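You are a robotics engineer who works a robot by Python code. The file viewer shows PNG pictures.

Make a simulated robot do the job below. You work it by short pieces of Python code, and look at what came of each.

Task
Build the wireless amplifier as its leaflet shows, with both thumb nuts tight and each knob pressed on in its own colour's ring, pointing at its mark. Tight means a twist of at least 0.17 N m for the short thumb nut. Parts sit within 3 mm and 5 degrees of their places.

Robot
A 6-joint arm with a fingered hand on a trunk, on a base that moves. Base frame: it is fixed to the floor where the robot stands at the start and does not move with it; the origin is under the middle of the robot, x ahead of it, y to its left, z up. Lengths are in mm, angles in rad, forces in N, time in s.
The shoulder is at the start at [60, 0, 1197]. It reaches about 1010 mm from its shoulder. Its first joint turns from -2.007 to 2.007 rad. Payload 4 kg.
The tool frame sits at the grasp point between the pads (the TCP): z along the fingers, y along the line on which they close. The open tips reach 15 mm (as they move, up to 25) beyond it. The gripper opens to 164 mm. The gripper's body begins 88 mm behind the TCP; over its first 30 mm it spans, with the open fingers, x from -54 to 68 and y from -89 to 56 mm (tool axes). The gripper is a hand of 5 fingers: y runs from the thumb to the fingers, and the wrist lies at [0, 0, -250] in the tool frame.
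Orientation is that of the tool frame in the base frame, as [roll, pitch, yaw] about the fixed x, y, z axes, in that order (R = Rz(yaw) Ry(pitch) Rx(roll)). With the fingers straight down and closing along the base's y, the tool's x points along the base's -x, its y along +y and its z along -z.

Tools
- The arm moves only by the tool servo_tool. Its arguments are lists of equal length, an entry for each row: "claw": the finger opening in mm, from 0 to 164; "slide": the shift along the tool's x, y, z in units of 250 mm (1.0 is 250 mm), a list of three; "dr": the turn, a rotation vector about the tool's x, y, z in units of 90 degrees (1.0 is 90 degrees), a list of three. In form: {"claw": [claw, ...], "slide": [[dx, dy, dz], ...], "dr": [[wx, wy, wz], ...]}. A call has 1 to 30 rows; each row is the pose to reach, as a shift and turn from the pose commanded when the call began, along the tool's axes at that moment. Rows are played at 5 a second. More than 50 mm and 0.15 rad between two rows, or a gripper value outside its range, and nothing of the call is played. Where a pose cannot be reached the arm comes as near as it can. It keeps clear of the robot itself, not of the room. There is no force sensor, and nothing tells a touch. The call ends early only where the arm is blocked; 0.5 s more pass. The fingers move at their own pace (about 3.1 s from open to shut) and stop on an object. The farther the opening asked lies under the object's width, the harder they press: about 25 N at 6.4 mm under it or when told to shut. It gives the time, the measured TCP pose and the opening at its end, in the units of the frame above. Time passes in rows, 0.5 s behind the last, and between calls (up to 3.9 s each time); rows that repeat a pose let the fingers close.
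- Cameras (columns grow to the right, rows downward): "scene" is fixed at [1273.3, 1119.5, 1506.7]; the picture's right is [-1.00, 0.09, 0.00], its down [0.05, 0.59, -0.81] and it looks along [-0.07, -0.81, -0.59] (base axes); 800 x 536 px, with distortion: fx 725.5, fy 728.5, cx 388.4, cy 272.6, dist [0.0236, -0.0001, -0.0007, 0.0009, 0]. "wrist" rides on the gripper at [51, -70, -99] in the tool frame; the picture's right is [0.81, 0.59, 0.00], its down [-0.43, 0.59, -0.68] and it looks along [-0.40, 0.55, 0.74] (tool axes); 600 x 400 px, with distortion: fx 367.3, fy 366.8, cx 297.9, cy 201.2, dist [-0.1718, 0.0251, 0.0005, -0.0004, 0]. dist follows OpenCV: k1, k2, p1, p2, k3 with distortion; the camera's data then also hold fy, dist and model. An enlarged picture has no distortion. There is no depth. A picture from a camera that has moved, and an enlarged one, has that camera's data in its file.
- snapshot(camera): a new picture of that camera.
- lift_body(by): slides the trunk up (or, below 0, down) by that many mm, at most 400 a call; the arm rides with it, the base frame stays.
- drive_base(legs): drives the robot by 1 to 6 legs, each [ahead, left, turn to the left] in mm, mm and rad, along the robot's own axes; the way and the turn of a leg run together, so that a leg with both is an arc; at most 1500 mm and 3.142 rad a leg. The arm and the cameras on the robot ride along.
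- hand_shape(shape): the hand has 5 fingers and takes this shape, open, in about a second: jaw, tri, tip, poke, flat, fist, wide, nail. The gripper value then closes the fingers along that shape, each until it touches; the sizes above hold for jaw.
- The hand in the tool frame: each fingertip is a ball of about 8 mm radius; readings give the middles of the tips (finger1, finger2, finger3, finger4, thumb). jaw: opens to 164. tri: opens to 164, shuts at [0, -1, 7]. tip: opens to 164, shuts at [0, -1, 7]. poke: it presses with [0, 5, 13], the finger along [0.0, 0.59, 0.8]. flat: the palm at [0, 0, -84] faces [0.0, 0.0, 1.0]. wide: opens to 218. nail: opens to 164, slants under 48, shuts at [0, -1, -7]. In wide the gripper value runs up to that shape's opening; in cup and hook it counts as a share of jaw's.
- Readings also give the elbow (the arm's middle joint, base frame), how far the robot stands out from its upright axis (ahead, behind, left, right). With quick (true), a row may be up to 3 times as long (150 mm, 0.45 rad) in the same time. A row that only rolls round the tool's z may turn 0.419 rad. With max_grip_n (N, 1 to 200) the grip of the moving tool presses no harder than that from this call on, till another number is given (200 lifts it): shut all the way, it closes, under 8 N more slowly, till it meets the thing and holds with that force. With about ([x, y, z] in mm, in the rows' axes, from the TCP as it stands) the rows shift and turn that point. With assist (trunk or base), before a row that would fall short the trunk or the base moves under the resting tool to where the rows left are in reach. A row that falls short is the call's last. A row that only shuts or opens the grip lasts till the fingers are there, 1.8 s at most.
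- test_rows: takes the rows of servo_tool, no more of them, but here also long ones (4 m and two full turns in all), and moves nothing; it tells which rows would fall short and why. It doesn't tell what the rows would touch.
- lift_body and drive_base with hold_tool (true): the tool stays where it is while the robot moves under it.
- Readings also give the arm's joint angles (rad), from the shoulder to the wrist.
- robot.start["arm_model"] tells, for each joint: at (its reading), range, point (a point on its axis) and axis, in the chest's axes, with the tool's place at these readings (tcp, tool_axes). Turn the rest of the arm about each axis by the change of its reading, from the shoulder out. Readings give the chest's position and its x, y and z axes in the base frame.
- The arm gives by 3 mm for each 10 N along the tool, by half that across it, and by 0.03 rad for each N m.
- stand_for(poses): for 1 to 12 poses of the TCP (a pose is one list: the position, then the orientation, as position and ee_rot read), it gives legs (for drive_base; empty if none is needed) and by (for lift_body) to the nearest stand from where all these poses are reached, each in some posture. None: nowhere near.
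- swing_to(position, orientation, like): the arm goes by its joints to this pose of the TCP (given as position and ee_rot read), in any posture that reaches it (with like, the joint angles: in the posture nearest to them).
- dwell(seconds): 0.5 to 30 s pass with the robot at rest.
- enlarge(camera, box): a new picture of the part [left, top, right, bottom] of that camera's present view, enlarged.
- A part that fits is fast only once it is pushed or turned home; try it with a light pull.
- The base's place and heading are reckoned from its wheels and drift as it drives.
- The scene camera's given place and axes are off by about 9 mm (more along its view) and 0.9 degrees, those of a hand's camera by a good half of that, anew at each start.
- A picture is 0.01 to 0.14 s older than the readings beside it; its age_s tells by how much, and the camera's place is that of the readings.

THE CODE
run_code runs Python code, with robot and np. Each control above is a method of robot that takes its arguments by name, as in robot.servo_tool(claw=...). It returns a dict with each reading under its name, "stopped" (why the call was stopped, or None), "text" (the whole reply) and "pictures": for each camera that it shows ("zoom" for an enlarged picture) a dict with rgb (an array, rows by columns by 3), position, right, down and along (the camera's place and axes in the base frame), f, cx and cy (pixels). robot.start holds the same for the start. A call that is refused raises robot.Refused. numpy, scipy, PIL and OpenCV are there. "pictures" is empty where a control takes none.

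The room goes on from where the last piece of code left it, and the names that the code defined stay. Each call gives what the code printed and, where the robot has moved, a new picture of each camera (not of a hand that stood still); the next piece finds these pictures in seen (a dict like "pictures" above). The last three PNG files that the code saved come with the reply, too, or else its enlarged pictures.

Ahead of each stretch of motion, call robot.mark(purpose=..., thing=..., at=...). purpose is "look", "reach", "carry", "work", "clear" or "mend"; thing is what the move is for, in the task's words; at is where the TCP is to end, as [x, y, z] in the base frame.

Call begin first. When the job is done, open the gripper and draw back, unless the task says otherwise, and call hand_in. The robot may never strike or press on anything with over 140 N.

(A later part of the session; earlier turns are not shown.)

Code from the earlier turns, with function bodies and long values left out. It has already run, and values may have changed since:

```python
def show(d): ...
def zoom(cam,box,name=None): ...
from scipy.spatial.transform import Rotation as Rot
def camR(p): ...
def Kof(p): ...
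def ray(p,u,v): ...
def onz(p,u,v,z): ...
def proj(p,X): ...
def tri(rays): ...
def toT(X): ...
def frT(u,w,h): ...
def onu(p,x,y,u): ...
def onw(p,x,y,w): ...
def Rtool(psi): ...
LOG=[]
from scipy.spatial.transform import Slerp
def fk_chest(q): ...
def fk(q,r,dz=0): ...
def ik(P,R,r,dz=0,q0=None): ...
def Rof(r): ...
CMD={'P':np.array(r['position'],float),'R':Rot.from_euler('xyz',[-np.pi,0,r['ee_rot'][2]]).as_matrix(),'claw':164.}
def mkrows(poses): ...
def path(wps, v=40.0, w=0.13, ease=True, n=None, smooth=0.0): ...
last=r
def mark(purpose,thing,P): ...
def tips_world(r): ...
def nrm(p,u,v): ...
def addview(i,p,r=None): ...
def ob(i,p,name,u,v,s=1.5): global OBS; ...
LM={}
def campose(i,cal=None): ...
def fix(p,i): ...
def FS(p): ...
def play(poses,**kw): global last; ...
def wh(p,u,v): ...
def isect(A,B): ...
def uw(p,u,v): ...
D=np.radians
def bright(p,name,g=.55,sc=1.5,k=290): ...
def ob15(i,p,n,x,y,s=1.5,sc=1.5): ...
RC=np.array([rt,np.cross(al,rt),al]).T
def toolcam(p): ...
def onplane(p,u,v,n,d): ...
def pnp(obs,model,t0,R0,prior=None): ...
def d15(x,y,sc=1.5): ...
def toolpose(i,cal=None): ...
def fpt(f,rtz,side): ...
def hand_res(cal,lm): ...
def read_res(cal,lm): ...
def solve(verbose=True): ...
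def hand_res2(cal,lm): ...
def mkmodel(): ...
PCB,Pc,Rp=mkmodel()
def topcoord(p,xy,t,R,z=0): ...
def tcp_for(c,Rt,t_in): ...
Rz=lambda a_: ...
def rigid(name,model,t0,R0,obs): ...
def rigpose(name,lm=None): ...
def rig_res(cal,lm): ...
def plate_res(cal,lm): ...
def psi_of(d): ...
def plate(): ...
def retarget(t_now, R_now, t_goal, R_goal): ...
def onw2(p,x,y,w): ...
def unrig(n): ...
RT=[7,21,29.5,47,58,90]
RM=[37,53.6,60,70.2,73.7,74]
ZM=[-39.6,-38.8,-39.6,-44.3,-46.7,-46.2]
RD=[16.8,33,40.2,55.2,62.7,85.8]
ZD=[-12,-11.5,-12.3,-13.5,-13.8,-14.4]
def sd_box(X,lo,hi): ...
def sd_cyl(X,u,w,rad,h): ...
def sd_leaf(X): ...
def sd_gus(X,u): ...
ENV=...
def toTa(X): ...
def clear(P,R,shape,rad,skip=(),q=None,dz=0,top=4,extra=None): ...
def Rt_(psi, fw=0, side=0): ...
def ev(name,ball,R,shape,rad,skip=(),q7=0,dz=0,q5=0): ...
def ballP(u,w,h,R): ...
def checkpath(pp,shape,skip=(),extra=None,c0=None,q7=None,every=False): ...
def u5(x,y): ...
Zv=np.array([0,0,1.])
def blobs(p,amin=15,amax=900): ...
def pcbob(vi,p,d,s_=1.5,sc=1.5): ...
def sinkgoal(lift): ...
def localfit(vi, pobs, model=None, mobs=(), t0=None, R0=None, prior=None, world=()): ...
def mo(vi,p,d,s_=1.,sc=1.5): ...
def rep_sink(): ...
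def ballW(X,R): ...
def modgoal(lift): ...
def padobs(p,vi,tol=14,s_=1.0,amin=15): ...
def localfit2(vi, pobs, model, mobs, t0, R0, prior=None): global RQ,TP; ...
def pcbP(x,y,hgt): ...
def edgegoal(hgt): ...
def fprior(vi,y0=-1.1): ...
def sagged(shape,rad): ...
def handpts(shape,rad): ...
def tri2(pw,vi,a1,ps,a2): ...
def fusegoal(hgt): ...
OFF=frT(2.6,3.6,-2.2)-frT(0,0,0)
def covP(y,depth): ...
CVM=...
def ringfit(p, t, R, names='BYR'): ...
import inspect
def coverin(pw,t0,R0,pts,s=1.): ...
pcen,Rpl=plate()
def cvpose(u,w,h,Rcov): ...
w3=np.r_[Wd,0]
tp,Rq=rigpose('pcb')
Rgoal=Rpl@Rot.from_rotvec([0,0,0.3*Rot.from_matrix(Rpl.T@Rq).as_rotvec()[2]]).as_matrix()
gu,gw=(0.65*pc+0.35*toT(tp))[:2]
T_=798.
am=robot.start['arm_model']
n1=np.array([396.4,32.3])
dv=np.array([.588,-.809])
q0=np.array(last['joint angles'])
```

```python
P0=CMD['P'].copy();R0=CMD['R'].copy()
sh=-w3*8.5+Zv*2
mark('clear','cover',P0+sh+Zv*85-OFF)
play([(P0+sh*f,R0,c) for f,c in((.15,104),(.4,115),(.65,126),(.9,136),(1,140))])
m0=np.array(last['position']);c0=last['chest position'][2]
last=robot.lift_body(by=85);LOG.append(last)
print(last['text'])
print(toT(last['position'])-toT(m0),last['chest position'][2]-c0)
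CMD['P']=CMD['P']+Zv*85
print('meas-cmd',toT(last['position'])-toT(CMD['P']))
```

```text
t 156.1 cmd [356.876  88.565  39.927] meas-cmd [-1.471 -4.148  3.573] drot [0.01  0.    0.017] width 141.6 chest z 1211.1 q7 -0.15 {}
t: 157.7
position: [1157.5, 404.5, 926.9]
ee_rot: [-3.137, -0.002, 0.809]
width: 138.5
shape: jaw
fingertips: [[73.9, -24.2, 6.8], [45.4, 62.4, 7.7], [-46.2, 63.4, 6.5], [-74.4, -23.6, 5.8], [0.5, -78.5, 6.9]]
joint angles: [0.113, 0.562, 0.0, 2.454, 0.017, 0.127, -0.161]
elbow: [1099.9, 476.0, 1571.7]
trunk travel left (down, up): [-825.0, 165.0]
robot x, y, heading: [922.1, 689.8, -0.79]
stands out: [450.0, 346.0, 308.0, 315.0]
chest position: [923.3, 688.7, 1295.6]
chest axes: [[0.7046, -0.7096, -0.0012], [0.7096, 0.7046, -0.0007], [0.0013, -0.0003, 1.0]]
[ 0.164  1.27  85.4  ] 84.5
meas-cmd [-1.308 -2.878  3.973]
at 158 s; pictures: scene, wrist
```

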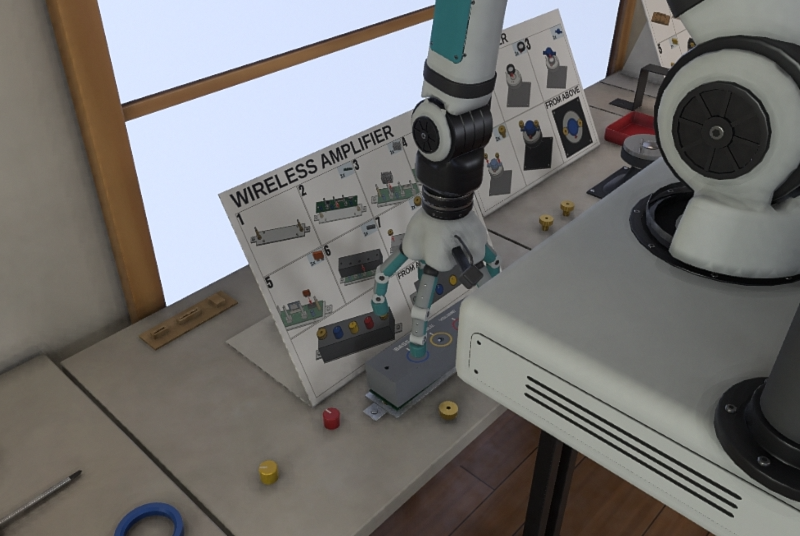

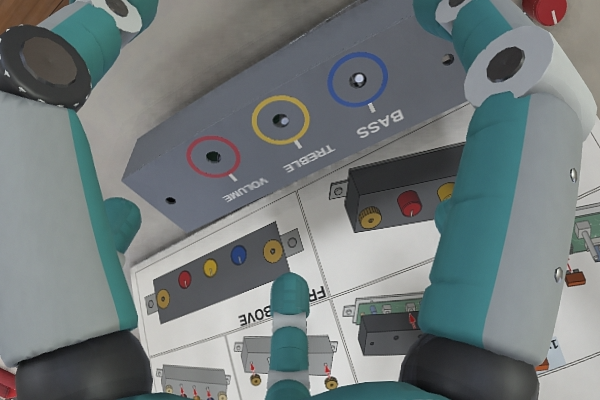

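```python
r=robot.snapshot(camera='wrist');pw=r['pictures']['wrist'];addview('W32',pw,last)
zL=zoom('scene',[355,335,445,425]);bright(zL,'z1',sc=1.5,g=.7)
zR=zoom('scene',[400,295,490,375]);bright(zR,'z2',sc=1.5,g=.7)
zw2=zoom('wrist',[110,0,480,250]);bright(zw2,'z4',sc=2.5)
print(LOG[-2]['fingertips'],LOG[-2]['position'],LOG[-2]['ee_rot'])
```

```text
[[81.0, -14.2, 5.0], [54.3, 55.2, 6.3], [-52.2, 54.8, 7.7], [-82.0, -14.7, 4.7], [-0.2, -79.0, 6.6]] [1156.5, 405.3, 841.5] [-3.135, -0.003, 0.793]
at 158 s; pictures: z1.png, z2.png, z4.png
```

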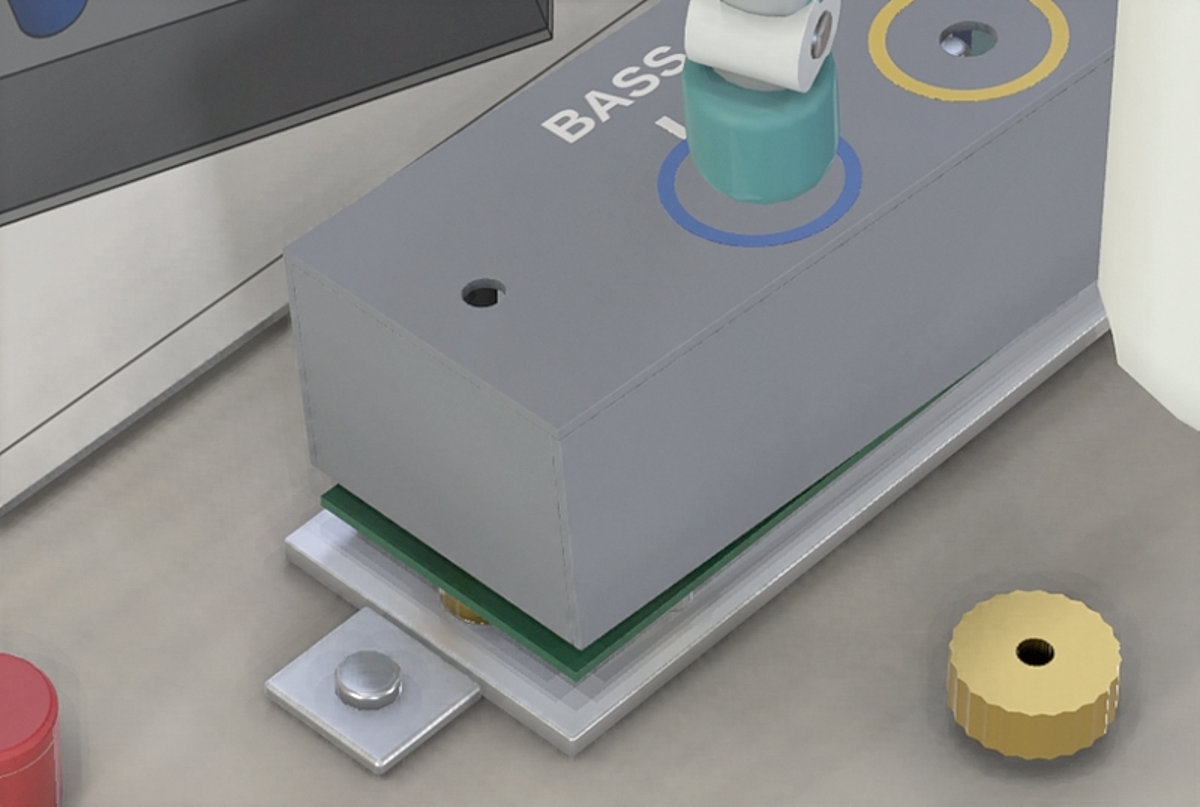

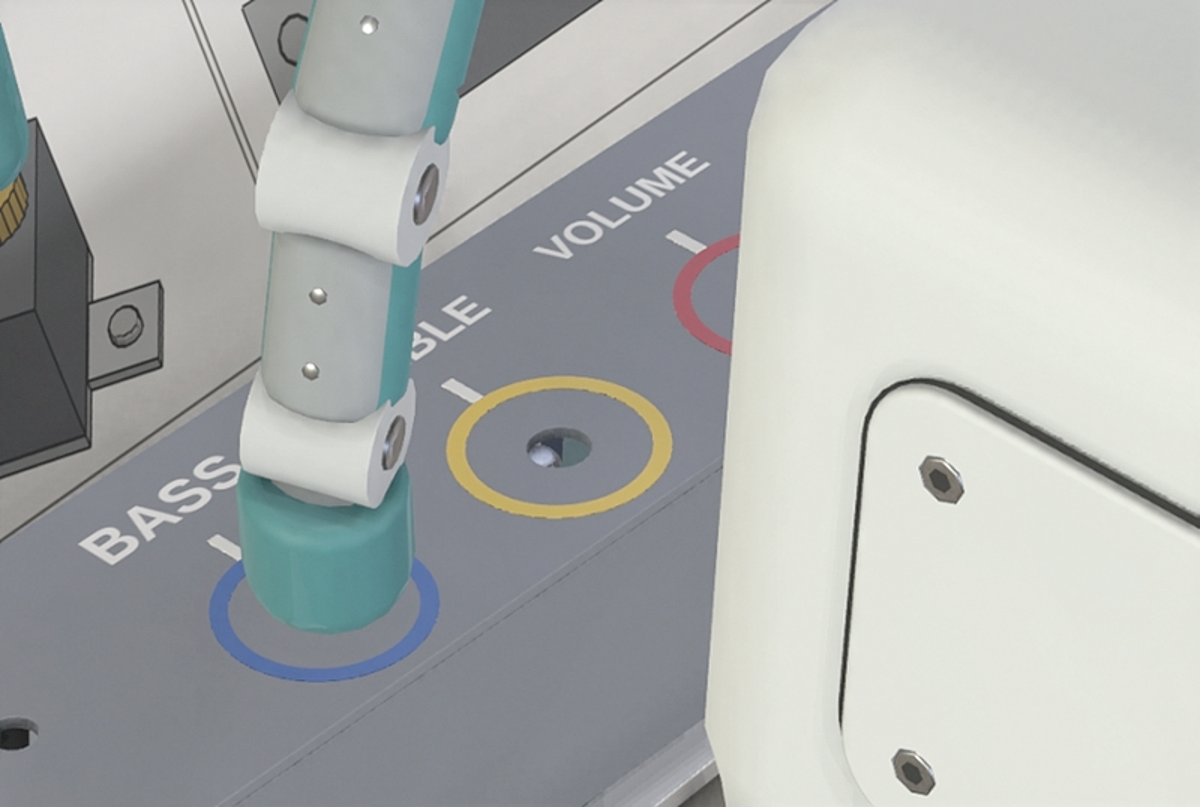

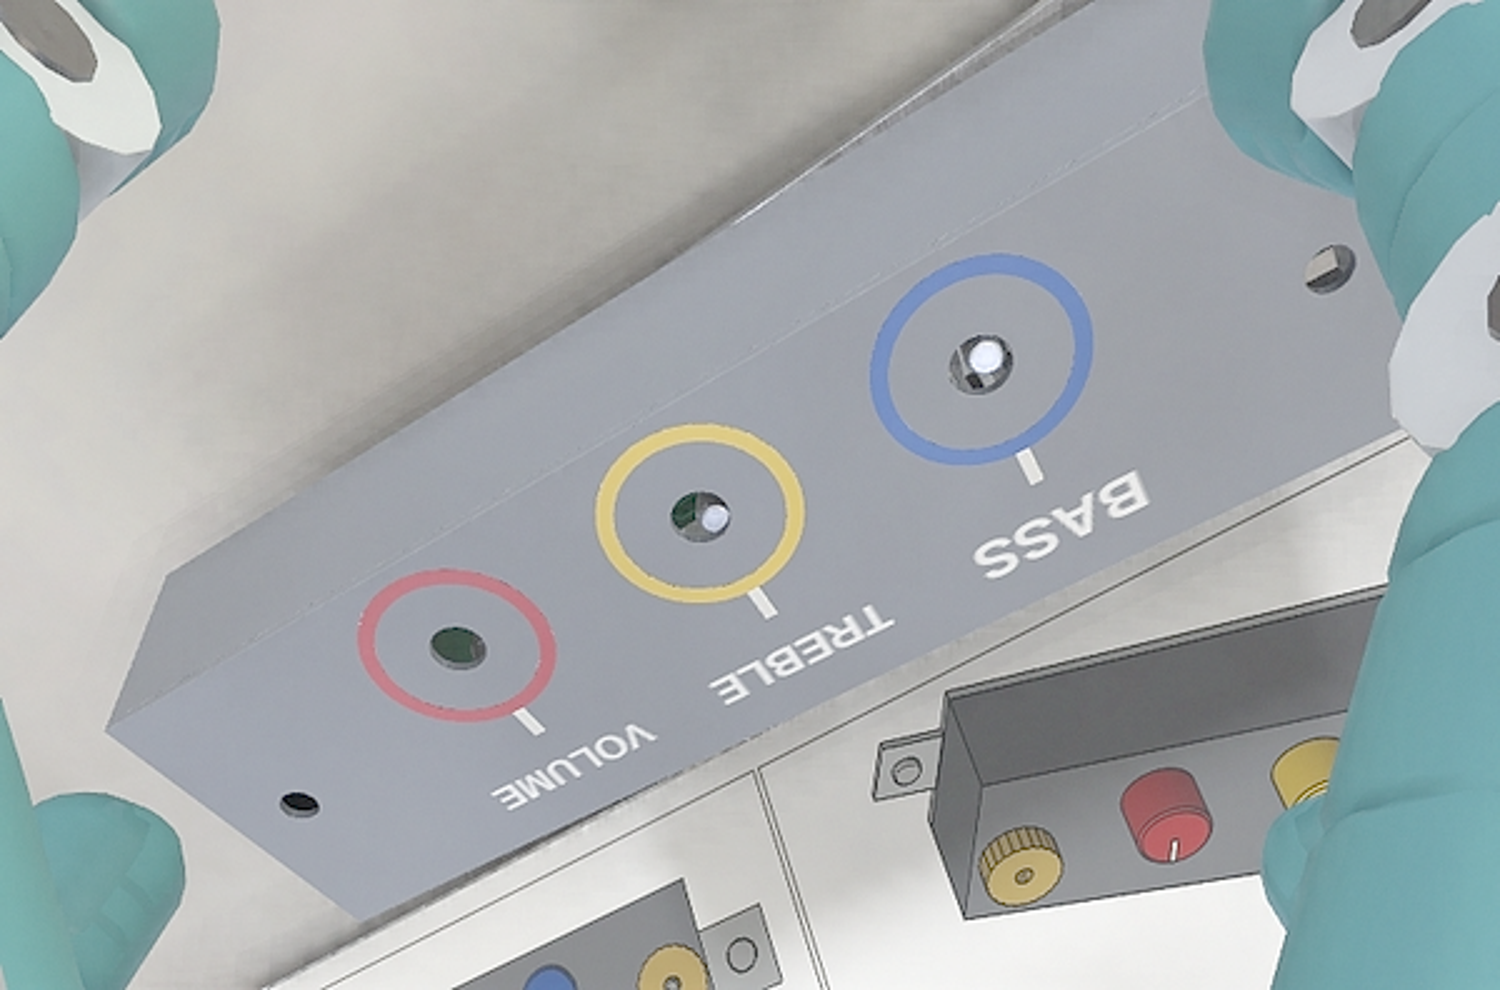

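```python
tw,Rw=toolpose('W32')
mobs=mo('W32',zw2,dict(B=(981,364),Y=(700,516),R=(458,648),hR=(300,804),hL=(1330,269),cFR=(106,730),cBR=(361,921),bFR=(166,576)),1.,sc=2.5)
mobs+=mo('S',zL,dict(cBL=(284,249),cFL=(560,436),hL=(484,293),bBL=(311,462),bFL=(580,648)),1.5)+mo('S',zR,dict(Y=(560,448)),1.5)
pobs=mo('W32',zw2,dict(p_shB=(986,356),p_shY=(715,517)),1.,sc=2.5)
tC,RCv=localfit('W32',pobs,CVM,mobs,frT(347,104,65),Rpl)
print(toT(tC),np.degrees(Rot.from_matrix(Rpl.T@RCv).as_rotvec()))
for n in 'BYR': print(n,toT(tC+RCv@CVM[n])-toT(tp+Rq@PCB['p_sh'+n]))
print('L',toT(tC+RCv@CVM['hL'])-toT(LM['postL']),'R',toT(tC+RCv@CVM['hR'])-toT(LM['postR']))
for n in('cBL','cFL','cBR','cFR'): print(n,toT(tC+RCv@CVM[n]).round(1),toT(tC+RCv@(CVM[n]+[0,0,41.7])).round(1))
print('pcb corners',toT(onz(FS(zL),*d15(578,674),T_+13.6)),toT(tp+Rq@PCB['cFL']),toT(onz(FS(zL),*d15(321,495),T_+13.6)),toT(tp+Rq@PCB['cBL']))
for n in ('p_fBR','p_fBL','p_sBR'): print(n,(RCv.T@(tp+Rq@PCB[n]-tC)).round(1))
print('nut1',toT(onz(FS(zL),*d15(1035,652),T_+16)))
print(toT(tw), np.degrees(Rot.from_matrix(Rpl.T@Rw).as_rotvec()))
```

```text
view [ 0.301  0.042 -0.02 ] [-1.165 -0.429  1.421] res [ 1.2  0.6  1.1  0.7 -0.7 -0.4 -0.2 -0.2 -0.1 -0.4 -0.2  0.  -0.6 -0.7 -0.4  0.2 -0.8  0.2  1.2  0.2 -0.6  0.1 -0.8 -1.7  0.6  0.  -0.6  0.5 -0.3  0.9 -0.3
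 -1. ]
[344.95  103.052  64.675] [ 4.662 -1.8    3.603]
B [-1.351 -0.395  0.868]
Y [-1.11  -2.938  2.27 ]
R [-1.278 -5.771  3.797]
L [-2.717  2.665  5.015] R [-2.223 -8.162 10.878]
cBL [444.3 137.4  58.9] [443.1 134.   17.4]
cFL [447.6  79.3  63.6] [446.3  75.9  22. ]
cBR [242.3 126.8  65.8] [241.1 123.3  24.2]
cFR [245.6  68.7  70.4] [244.3  65.3  28.9]
pcb corners [443.901  78.375  13.6  ] [443.935  79.517  13.62 ] [443.973 130.758  13.6  ] [444.383 131.115  13.637]
p_fBR [-72.4  29.9  43.7]
p_fBL [-50.2  28.4  43. ]
p_sBR [-34.2  27.9  42.8]
nut1 [396.71   32.231  16.   ]
[354.512  85.983 128.162] [ 0.151  0.06  -1.879]
at 158 s; pictures: none, as the robot has not moved
```

```python
dRc=Rw.T@CMD['R'];oc=CMD['P']-tw;print(toT(CMD['P'])-toT(tw),np.degrees(Rot.from_matrix(dRc).as_rotvec()))
Rg=RCv@dRc;Pb=tC-RCv@np.array([0,20.6,-7.])+oc;Pa=Pb-RCv[:,2]*34
pp=path([(Pa,Rg,150),(Pb,Rg,150)],v=16,w=0.04,smooth=.5)
print(len(pp),robot.test_rows(**mkrows(pp))['text'][:100])
mark('mend','cover',Pb-oc)
play(pp);print(last['fingertips'])
r=robot.snapshot(camera='wrist');pw=r['pictures']['wrist'];bright(pw,'w0')
tci,Rci=coverin(pw,np.array([0,20.6,-7.]),np.eye(3),{})
```

```text
[ 2.364  2.582 -3.235] [-0.348  0.102 -0.011]
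8 every row is in reach
fingertips at the last pose, as now bent (base frame): [[1187.0, 469.0, 849.0]
t 159.6 cmd [348.24   84.558  56.119] meas-cmd [-2.16  -3.585  2.481] drot [ 0.001 -0.001  0.002] width 149.4 chest z 1295.6 q7 0.351 {}
[[78.9, -26.6, 6.8], [49.0, 67.2, 6.5], [-49.0, 68.7, 6.7], [-78.2, -24.8, 6.1], [0.3, -83.3, 7.5]]
  ring B [0.1  0.96] 13.72 1.0
  ring Y [-0.09  0.83] 13.71 1.0
  ring R [-0.33  0.73] 13.74 1.0
[ 0.11 21.09 -7.43] [ 0.   -0.04  0.18] [ 0. -0. -0.  0.  0. -0.  0. -0.]
at 160 s; pictures: scene, wrist, w0.png
```

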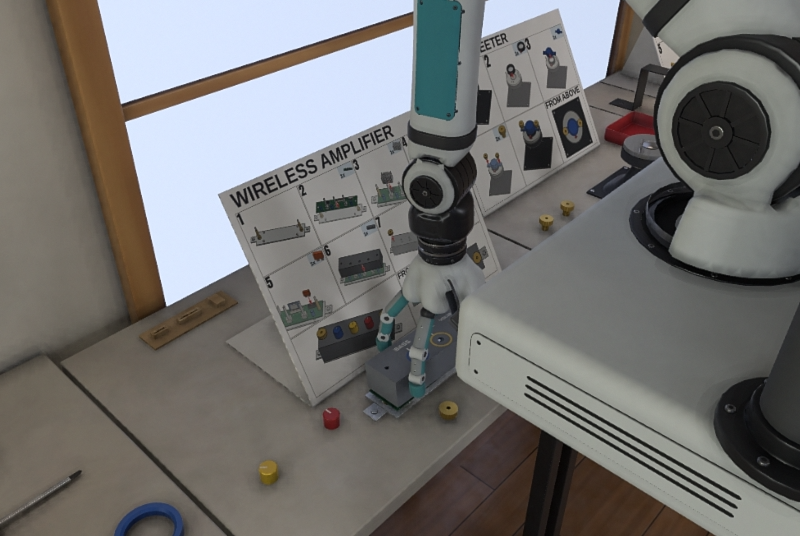

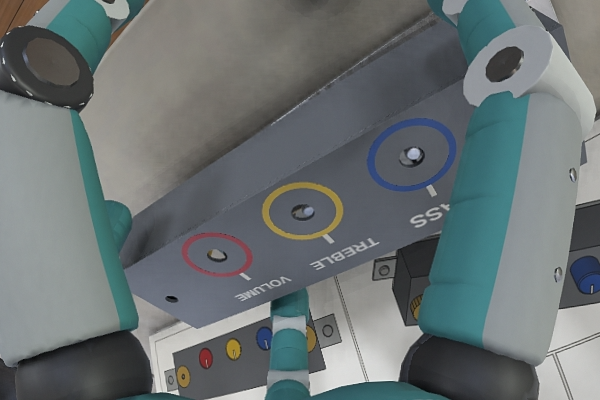

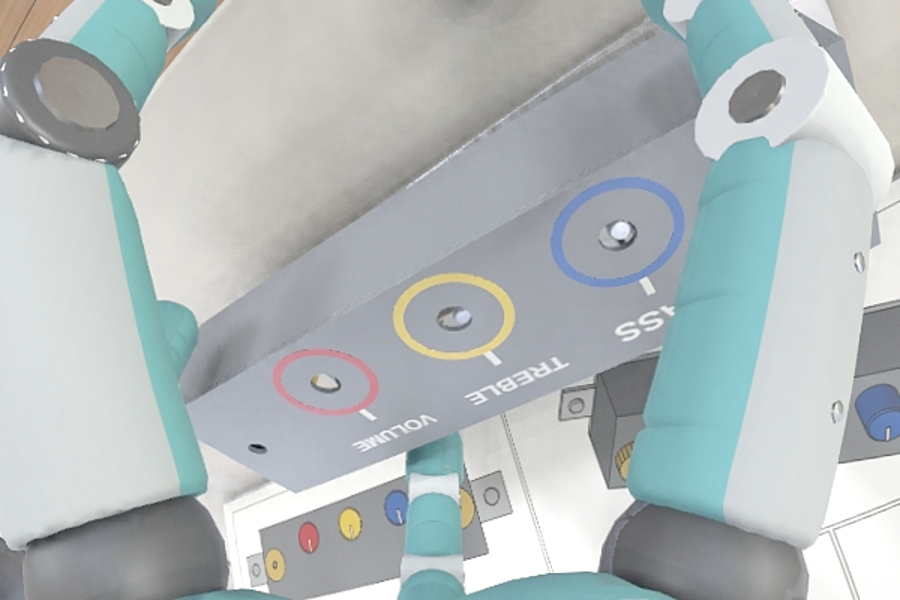

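```python
Pc=Pb+Rg@np.array([0,6.0,0])
pp=[(Pb+(Pc-Pb)*f,Rg,c) for f,c in((.2,140),(.45,130),(.7,120),(.9,110),(1,101),(1,101))]
mark('mend','cover',Pc-oc)
play(pp);print(last['fingertips'])
r=robot.snapshot(camera='wrist');pw=r['pictures']['wrist'];addview('W33',pw,last)
tci,Rci=coverin(pw,np.array([0,15.,-7.]),np.eye(3),{})
zL=zoom('scene',[355,335,445,425]);bright(zL,'z1',sc=1.5,g=.7)
zw2=zoom('wrist',[130,110,460,330]);bright(zw2,'z4',sc=2.5)
```

```text
t 162.4 cmd [347.912  90.533  55.674] meas-cmd [-3.003 -3.74   2.826] drot [ 0.003 -0.002  0.002] width 107.4 chest z 1295.6 q7 0.307 {}
[[63.4, -20.8, 4.6], [36.1, 50.7, 6.8], [-36.3, 51.5, 7.2], [-63.9, -20.0, 6.0], [0.4, -59.2, 5.4]]
  ring B [1.36 0.83] 13.78 1.0
  ring Y [1.29 0.63] 13.69 1.0
  ring R [1.6  0.45] 13.61 1.0
[ 1.37 15.59 -7.07] [ 0.    0.32 -0.01] [-0.1  0.   0.1 -0.1 -0.1  0.1  0.   0.2]
at 163 s; pictures: scene, wrist, z1.png, z4.png
```

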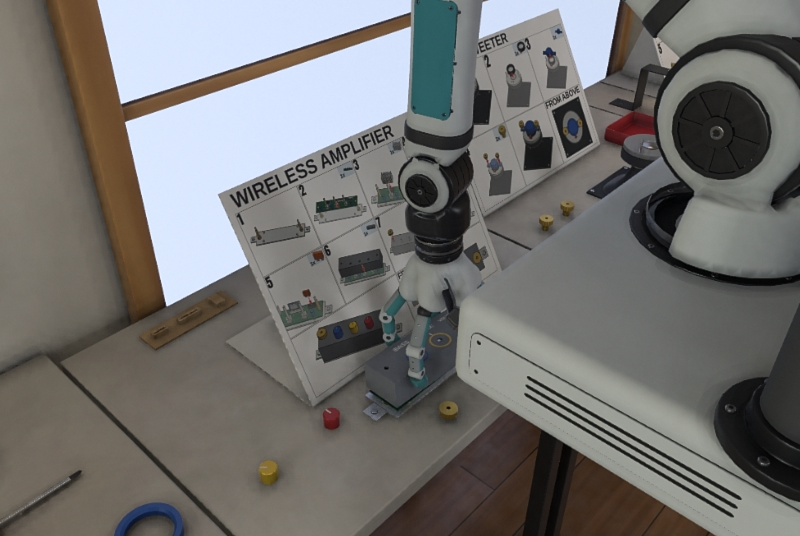

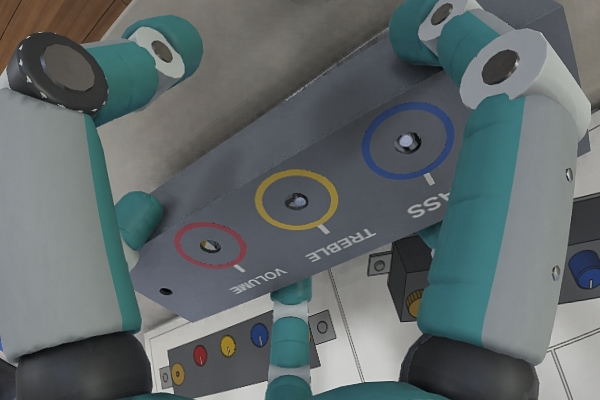

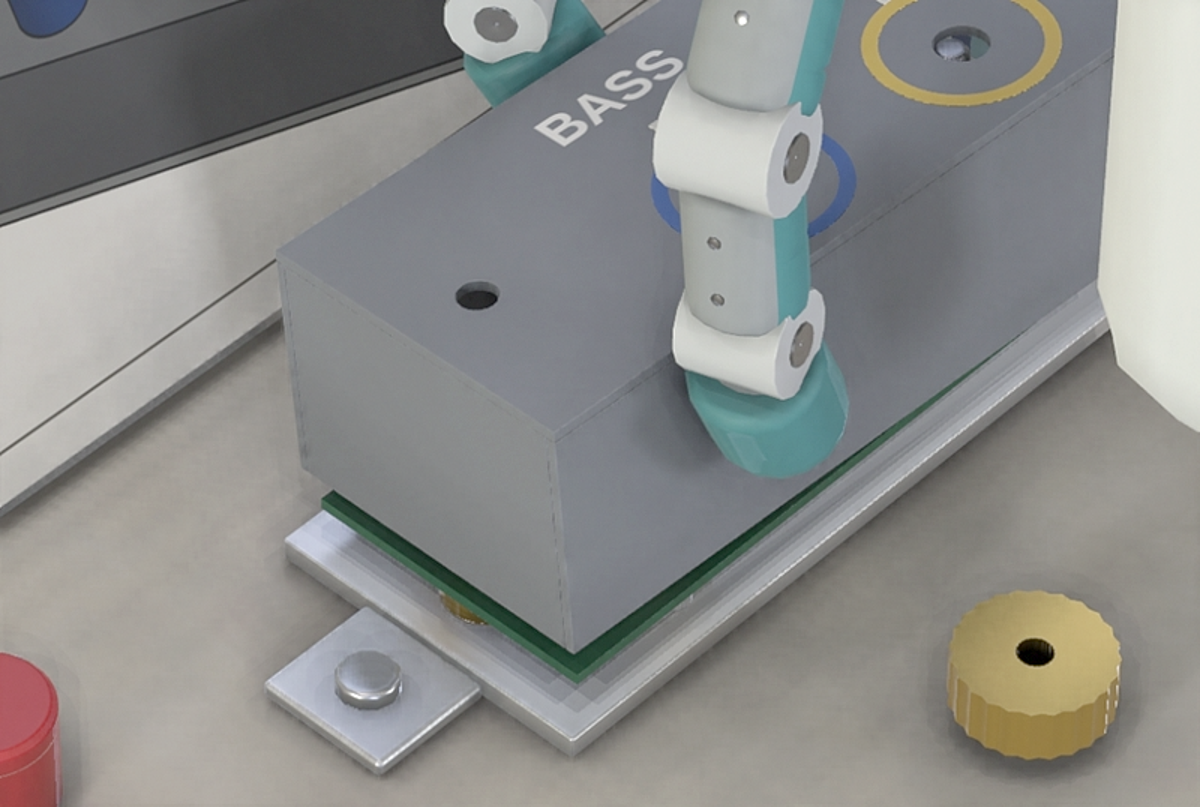

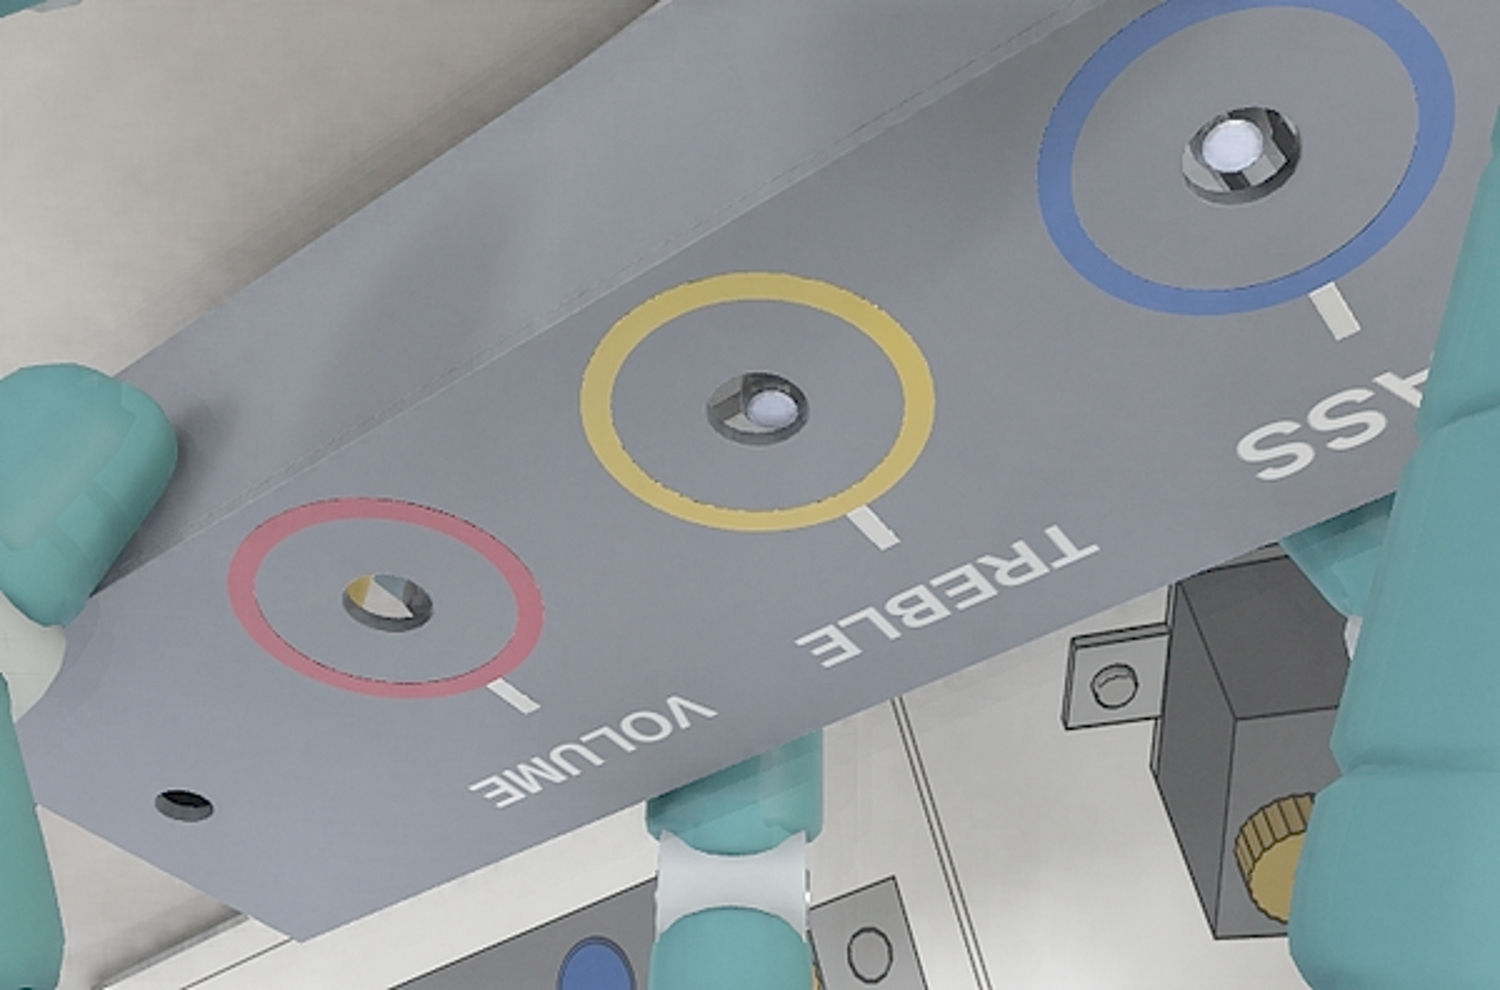

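```python
tw,Rw=toolpose('W33');rf=ringfit(toolcam(pw),tci,Rci)
mobs=[('W33',n,nrm(pw,*xy),.3/pw['f']) for n,xy in rf.items()]+mo('W33',zw2,dict(hR=(184,804),cBR=(302,941)),1.,sc=2.5)
mobs+=mo('S',zL,dict(cBL=(276,252),cFL=(554,439),hL=(477,296),bBL=(303,466),bFL=(573,652),Y=(962,45)),1.5)
pobs=mo('W33',zw2,dict(p_shB=(1232,146),p_shY=(772,408)),1.,sc=2.5)
tC,RCv=localfit('W33',pobs,CVM,mobs,tw+Rw@tci,Rw@Rci)
print(toT(tC),np.degrees(Rot.from_matrix(Rpl.T@RCv).as_rotvec()))
P1,R1=retarget(tC,RCv,frT(gu,gw,66.8),Rgoal)
pp=path([(CMD['P']+(P1-CMD['P'])*.3+Zv*1.6,Slerp([0,1],Rot.from_matrix([CMD['R'],R1]))(.3).as_matrix(),101),(P1,R1,101)],n=5)
mark('mend','cover',P1-oc)
play(pp);print(last['fingertips'])
r=robot.snapshot(camera='wrist');pw=r['pictures']['wrist'];addview('W34',pw,last)
tci,Rci=coverin(pw,tci,Rci,{})
zL=zoom('scene',[355,335,445,425]);bright(zL,'z1',sc=1.5,g=.7)
zw2=zoom('wrist',[130,110,460,330]);bright(zw2,'z4',sc=2.5)
```

```text
ring B [0.01 0.01] 13.74 1.0
  ring Y [-0.05 -0.  ] 13.7 1.0
  ring R [ 0.04 -0.01] 13.67 1.0
view [ 0.976 -0.371  0.738] [-4.89   0.278  2.686] res [ 1.7  1.2  0.2  1.4 -0.7 -0.9 -0.2 -0.3  0.6 -0.1  0.3  0.6 -1.   0.3 -0.6 -0.1 -0.8 -3.1  0.4 -0.6 -0.9  0.9 -0.1  0.2 -0.8 -1.9]
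[346.437 103.556  64.644] [ 4.961 -1.308  3.253]
t 164.1 cmd [348.242  93.655  56.766] meas-cmd [-1.86  -3.494  3.934] drot [ 0.029 -0.005  0.019] width 103.0 chest z 1295.6 q7 0.471 {}
[[56.0, -19.7, 7.6], [36.0, 50.1, 6.6], [-35.0, 50.0, 5.2], [-55.5, -19.1, 6.6], [0.2, -59.2, 7.2]]
  ring B [ 0.18 -1.36] 13.72 1.0
  ring Y [ 0.33 -1.37] 13.73 1.0
  ring R [ 0.51 -1.45] 13.7 1.0
[ 1.46 14.53 -6.61] [-0.    0.2   0.14] [-0.   0.   0.  -0.1 -0.   0.1 -0.   0.1]
at 164 s; pictures: scene, wrist, z1.png, z4.png
```

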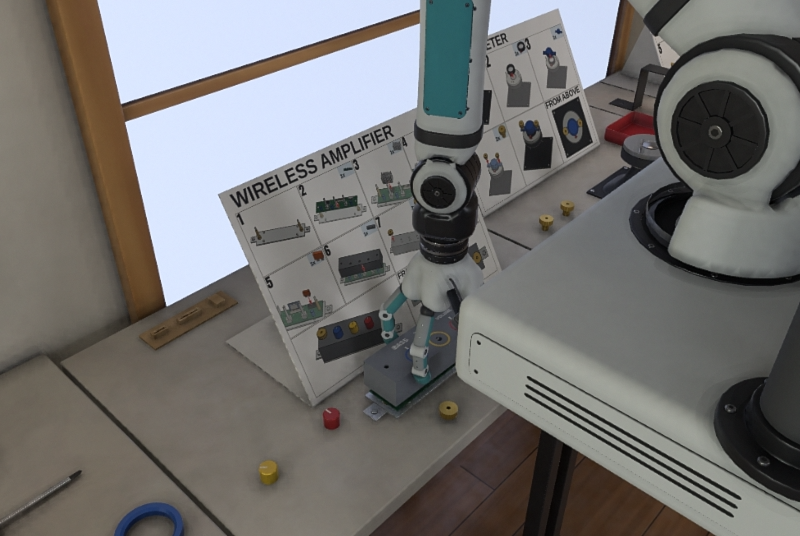

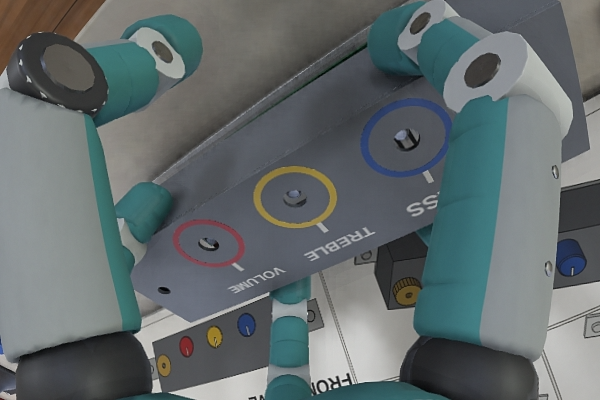

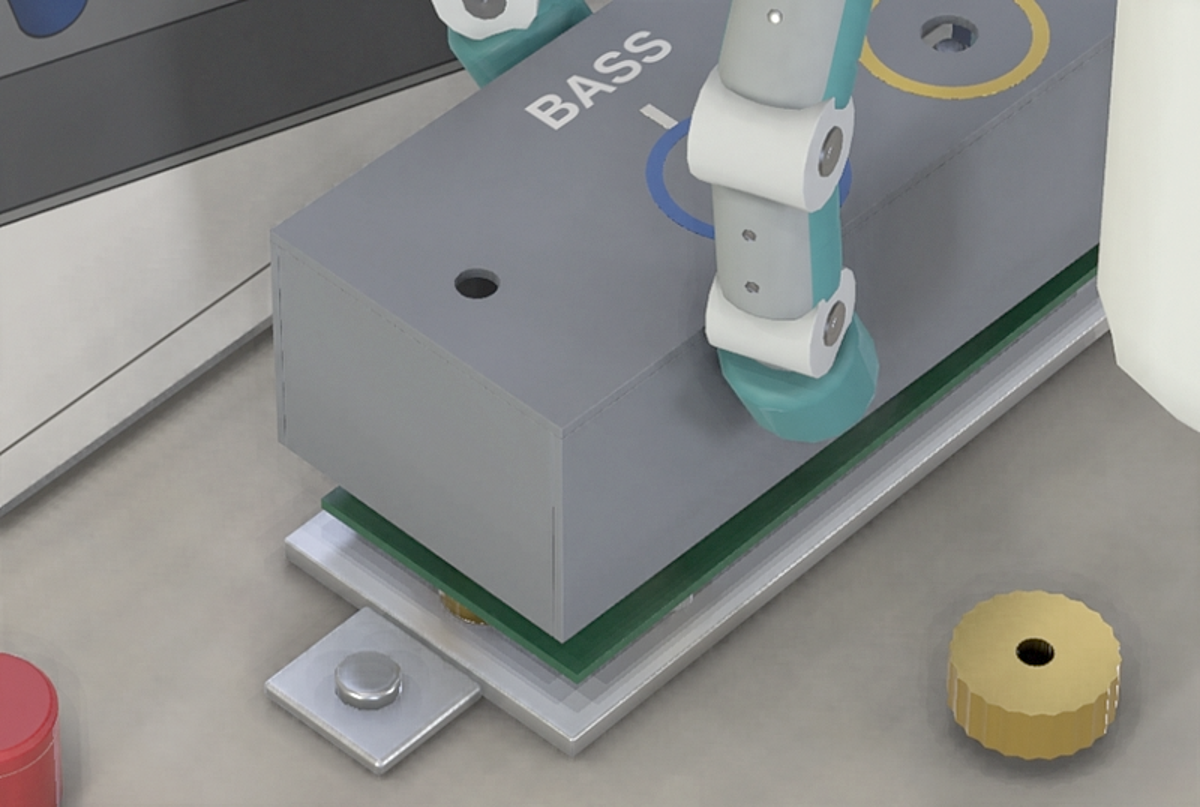

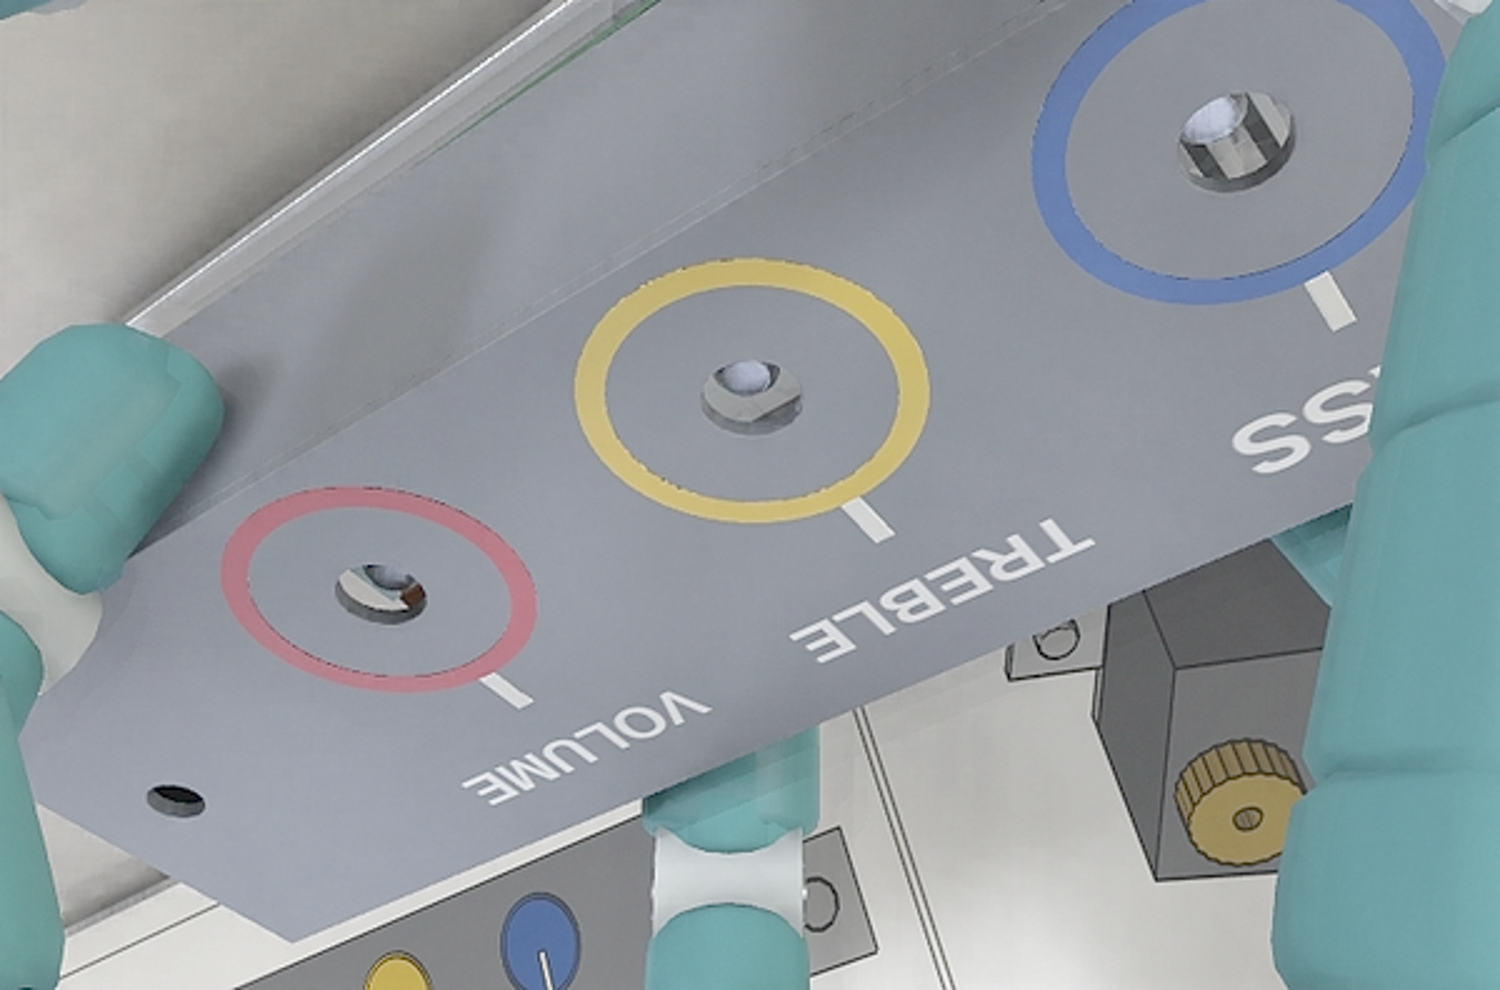

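```python
print(last['text'])
tw,Rw=toolpose('W34');rf=ringfit(toolcam(pw),tci,Rci)
mobs=[('W34',n,nrm(pw,*xy),.3/pw['f']) for n,xy in rf.items()]+mo('W34',zw2,dict(hR=(176,801),cBR=(293,942)),1.,sc=2.5)
mobs+=mo('S',zL,dict(cBL=(271,231),cFL=(562,430),hL=(477,284),bBL=(278,440),bFL=(562,643),Y=(949,34)),1.5)
pobs=mo('W34',zw2,dict(p_shB=(1212,118),p_shY=(746,375),p_shR=(391,574)),1.,sc=2.5)
tC,RCv=localfit('W34',pobs,CVM,mobs,tw+Rw@tci,Rw@Rci)
print(toT(tC),np.degrees(Rot.from_matrix(Rpl.T@RCv).as_rotvec()))
for n in 'BYR': print(n,toT(tC+RCv@CVM[n])-toT(tp+Rq@PCB['p_sh'+n]))
print('L',toT(tC+RCv@CVM['hL'])-toT(LM['postL']),'R',toT(tC+RCv@CVM['hR'])-toT(LM['postR']))
print([ (r_['t'],r_['joint angles']) for r_ in LOG[-4:]])
```

```text
t: 164.1
position: [1154.0, 394.9, 858.7]
ee_rot: [-3.124, 0.011, 0.752]
width: 103.0
shape: jaw
fingertips: [[56.0, -19.7, 7.6], [36.0, 50.1, 6.6], [-35.0, 50.0, 5.2], [-55.5, -19.1, 6.6], [0.2, -59.2, 7.2]]
joint angles: [0.129, 0.798, 0.0, 2.342, -0.571, 0.021, 0.471]
elbow: [1133.4, 426.1, 1514.2]
joints allow a turn about the tool's z of: [3.142, -5.76]
trunk travel left (down, up): [-825.0, 165.0]
robot x, y, heading: [922.1, 689.8, -0.79]
stands out: [452.0, 346.0, 308.0, 315.0]
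chest position: [923.5, 688.4, 1295.6]
chest axes: [[0.7046, -0.7096, -0.0014], [0.7096, 0.7046, -0.0006], [0.0014, -0.0006, 1.0]]
  ring B [ 0.01 -0.  ] 13.8 1.0
  ring Y [-0.03  0.02] 13.79 1.0
  ring R [ 0.03 -0.02] 13.73 1.0
view [-0.122 -1.505 -0.853] [-3.043  1.311  2.704] res [ 0.1  1.  -0.3  1.3  1.1  0.1 -0.5 -0.9 -0.2 -0.3  0.8  0.2  0.1 -0.2 -1.   0.4 -0.7  0.1 -0.4 -0.8  0.4 -0.9 -0.2  0.7 -0.1 -0.9 -0.6 -1.9]
[347.655 105.499  67.046] [ 0.513 -0.29   1.089]
B [0.897 0.125 3.649]
Y [ 1.055 -0.547  3.785]
R [ 0.804 -1.509  4.047]
L [0.155 1.369 9.918] R [ 0.316 -1.973 10.717]
[(157.7, [0.113, 0.562, 0.0, 2.454, 0.017, 0.127, -0.161]), (159.6, [0.113, 0.806, 0.0, 2.327, -0.396, 0.091, 0.351]), (162.4, [0.112, 0.81, 0.0, 2.311, -0.351, 0.103, 0.307]), (164.1, [0.129, 0.798, 0.0, 2.342, -0.571, 0.021, 0.471])]
at 164 s; pictures: none, as the robot has not moved
```

```python
r=robot.snapshot(camera='wrist');print(r['text'][:600]);p_=r['pictures']['wrist']
print(np.array(p_['position'])-np.array(pw['position']),Rot.from_matrix(camR(pw).T@camR(p_)).as_rotvec())
Rt_now=camR(p_)@RC.T;print('drot now',Rot.from_matrix(CMD['R'].T@Rt_now).as_rotvec(),'vs plate',np.degrees(Rot.from_matrix(Rpl.T@Rt_now).as_rotvec()),'cmd vs plate',np.degrees(Rot.from_matrix(Rpl.T@CMD['R']).as_rotvec()))
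```

```text
taken
[0. 0. 0.] [0. 0. 0.]
drot now [ 0.032 -0.003  0.018] vs plate [ 1.197 -0.551  1.403] cmd vs plate [-0.656 -0.367  0.369]
at 164 s; pictures: none, as the robot has not moved
```

```python
dz_=Rot.from_rotvec([0,0,D(-1.05)]).as_matrix()
R1=Rt_now@dz_;P1=CMD['P']+Rt_now@(tci-dz_@tci)+frT(gu,gw,66.0)-tC
mark('mend','cover',P1-oc)
play([(P1,R1,101),(P1,R1,101)]);print(last['joint angles'])
r=robot.snapshot(camera='wrist');pw=r['pictures']['wrist'];addview('W35',pw,last)
tci,Rci=coverin(pw,tci,Rci,{})
zL=zoom('scene',[355,335,445,425]);bright(zL,'z1',sc=1.5,g=.7)
zw2=zoom('wrist',[130,110,460,330]);bright(zw2,'z4',sc=2.5)
```

```text
t 165.0 cmd [347.58   94.108  55.722] meas-cmd [-2.269 -4.564  3.078] drot [ 0.029 -0.009  0.016] width 102.8 chest z 1295.6 q7 0.269 {}
[0.122, 0.806, 0.0, 2.32, -0.363, 0.065, 0.269]
  ring B [-0.09  0.53] 13.85 1.0
  ring Y [-0.27  0.4 ] 13.78 1.0
  ring R [-0.16  0.22] 13.7 1.0
[ 1.37 14.73 -6.87] [-0.    0.34  0.22] [-0.   0.   0.1 -0.1 -0.1  0.1 -0.   0.2]
at 165 s; pictures: scene, wrist, z1.png, z4.png
```

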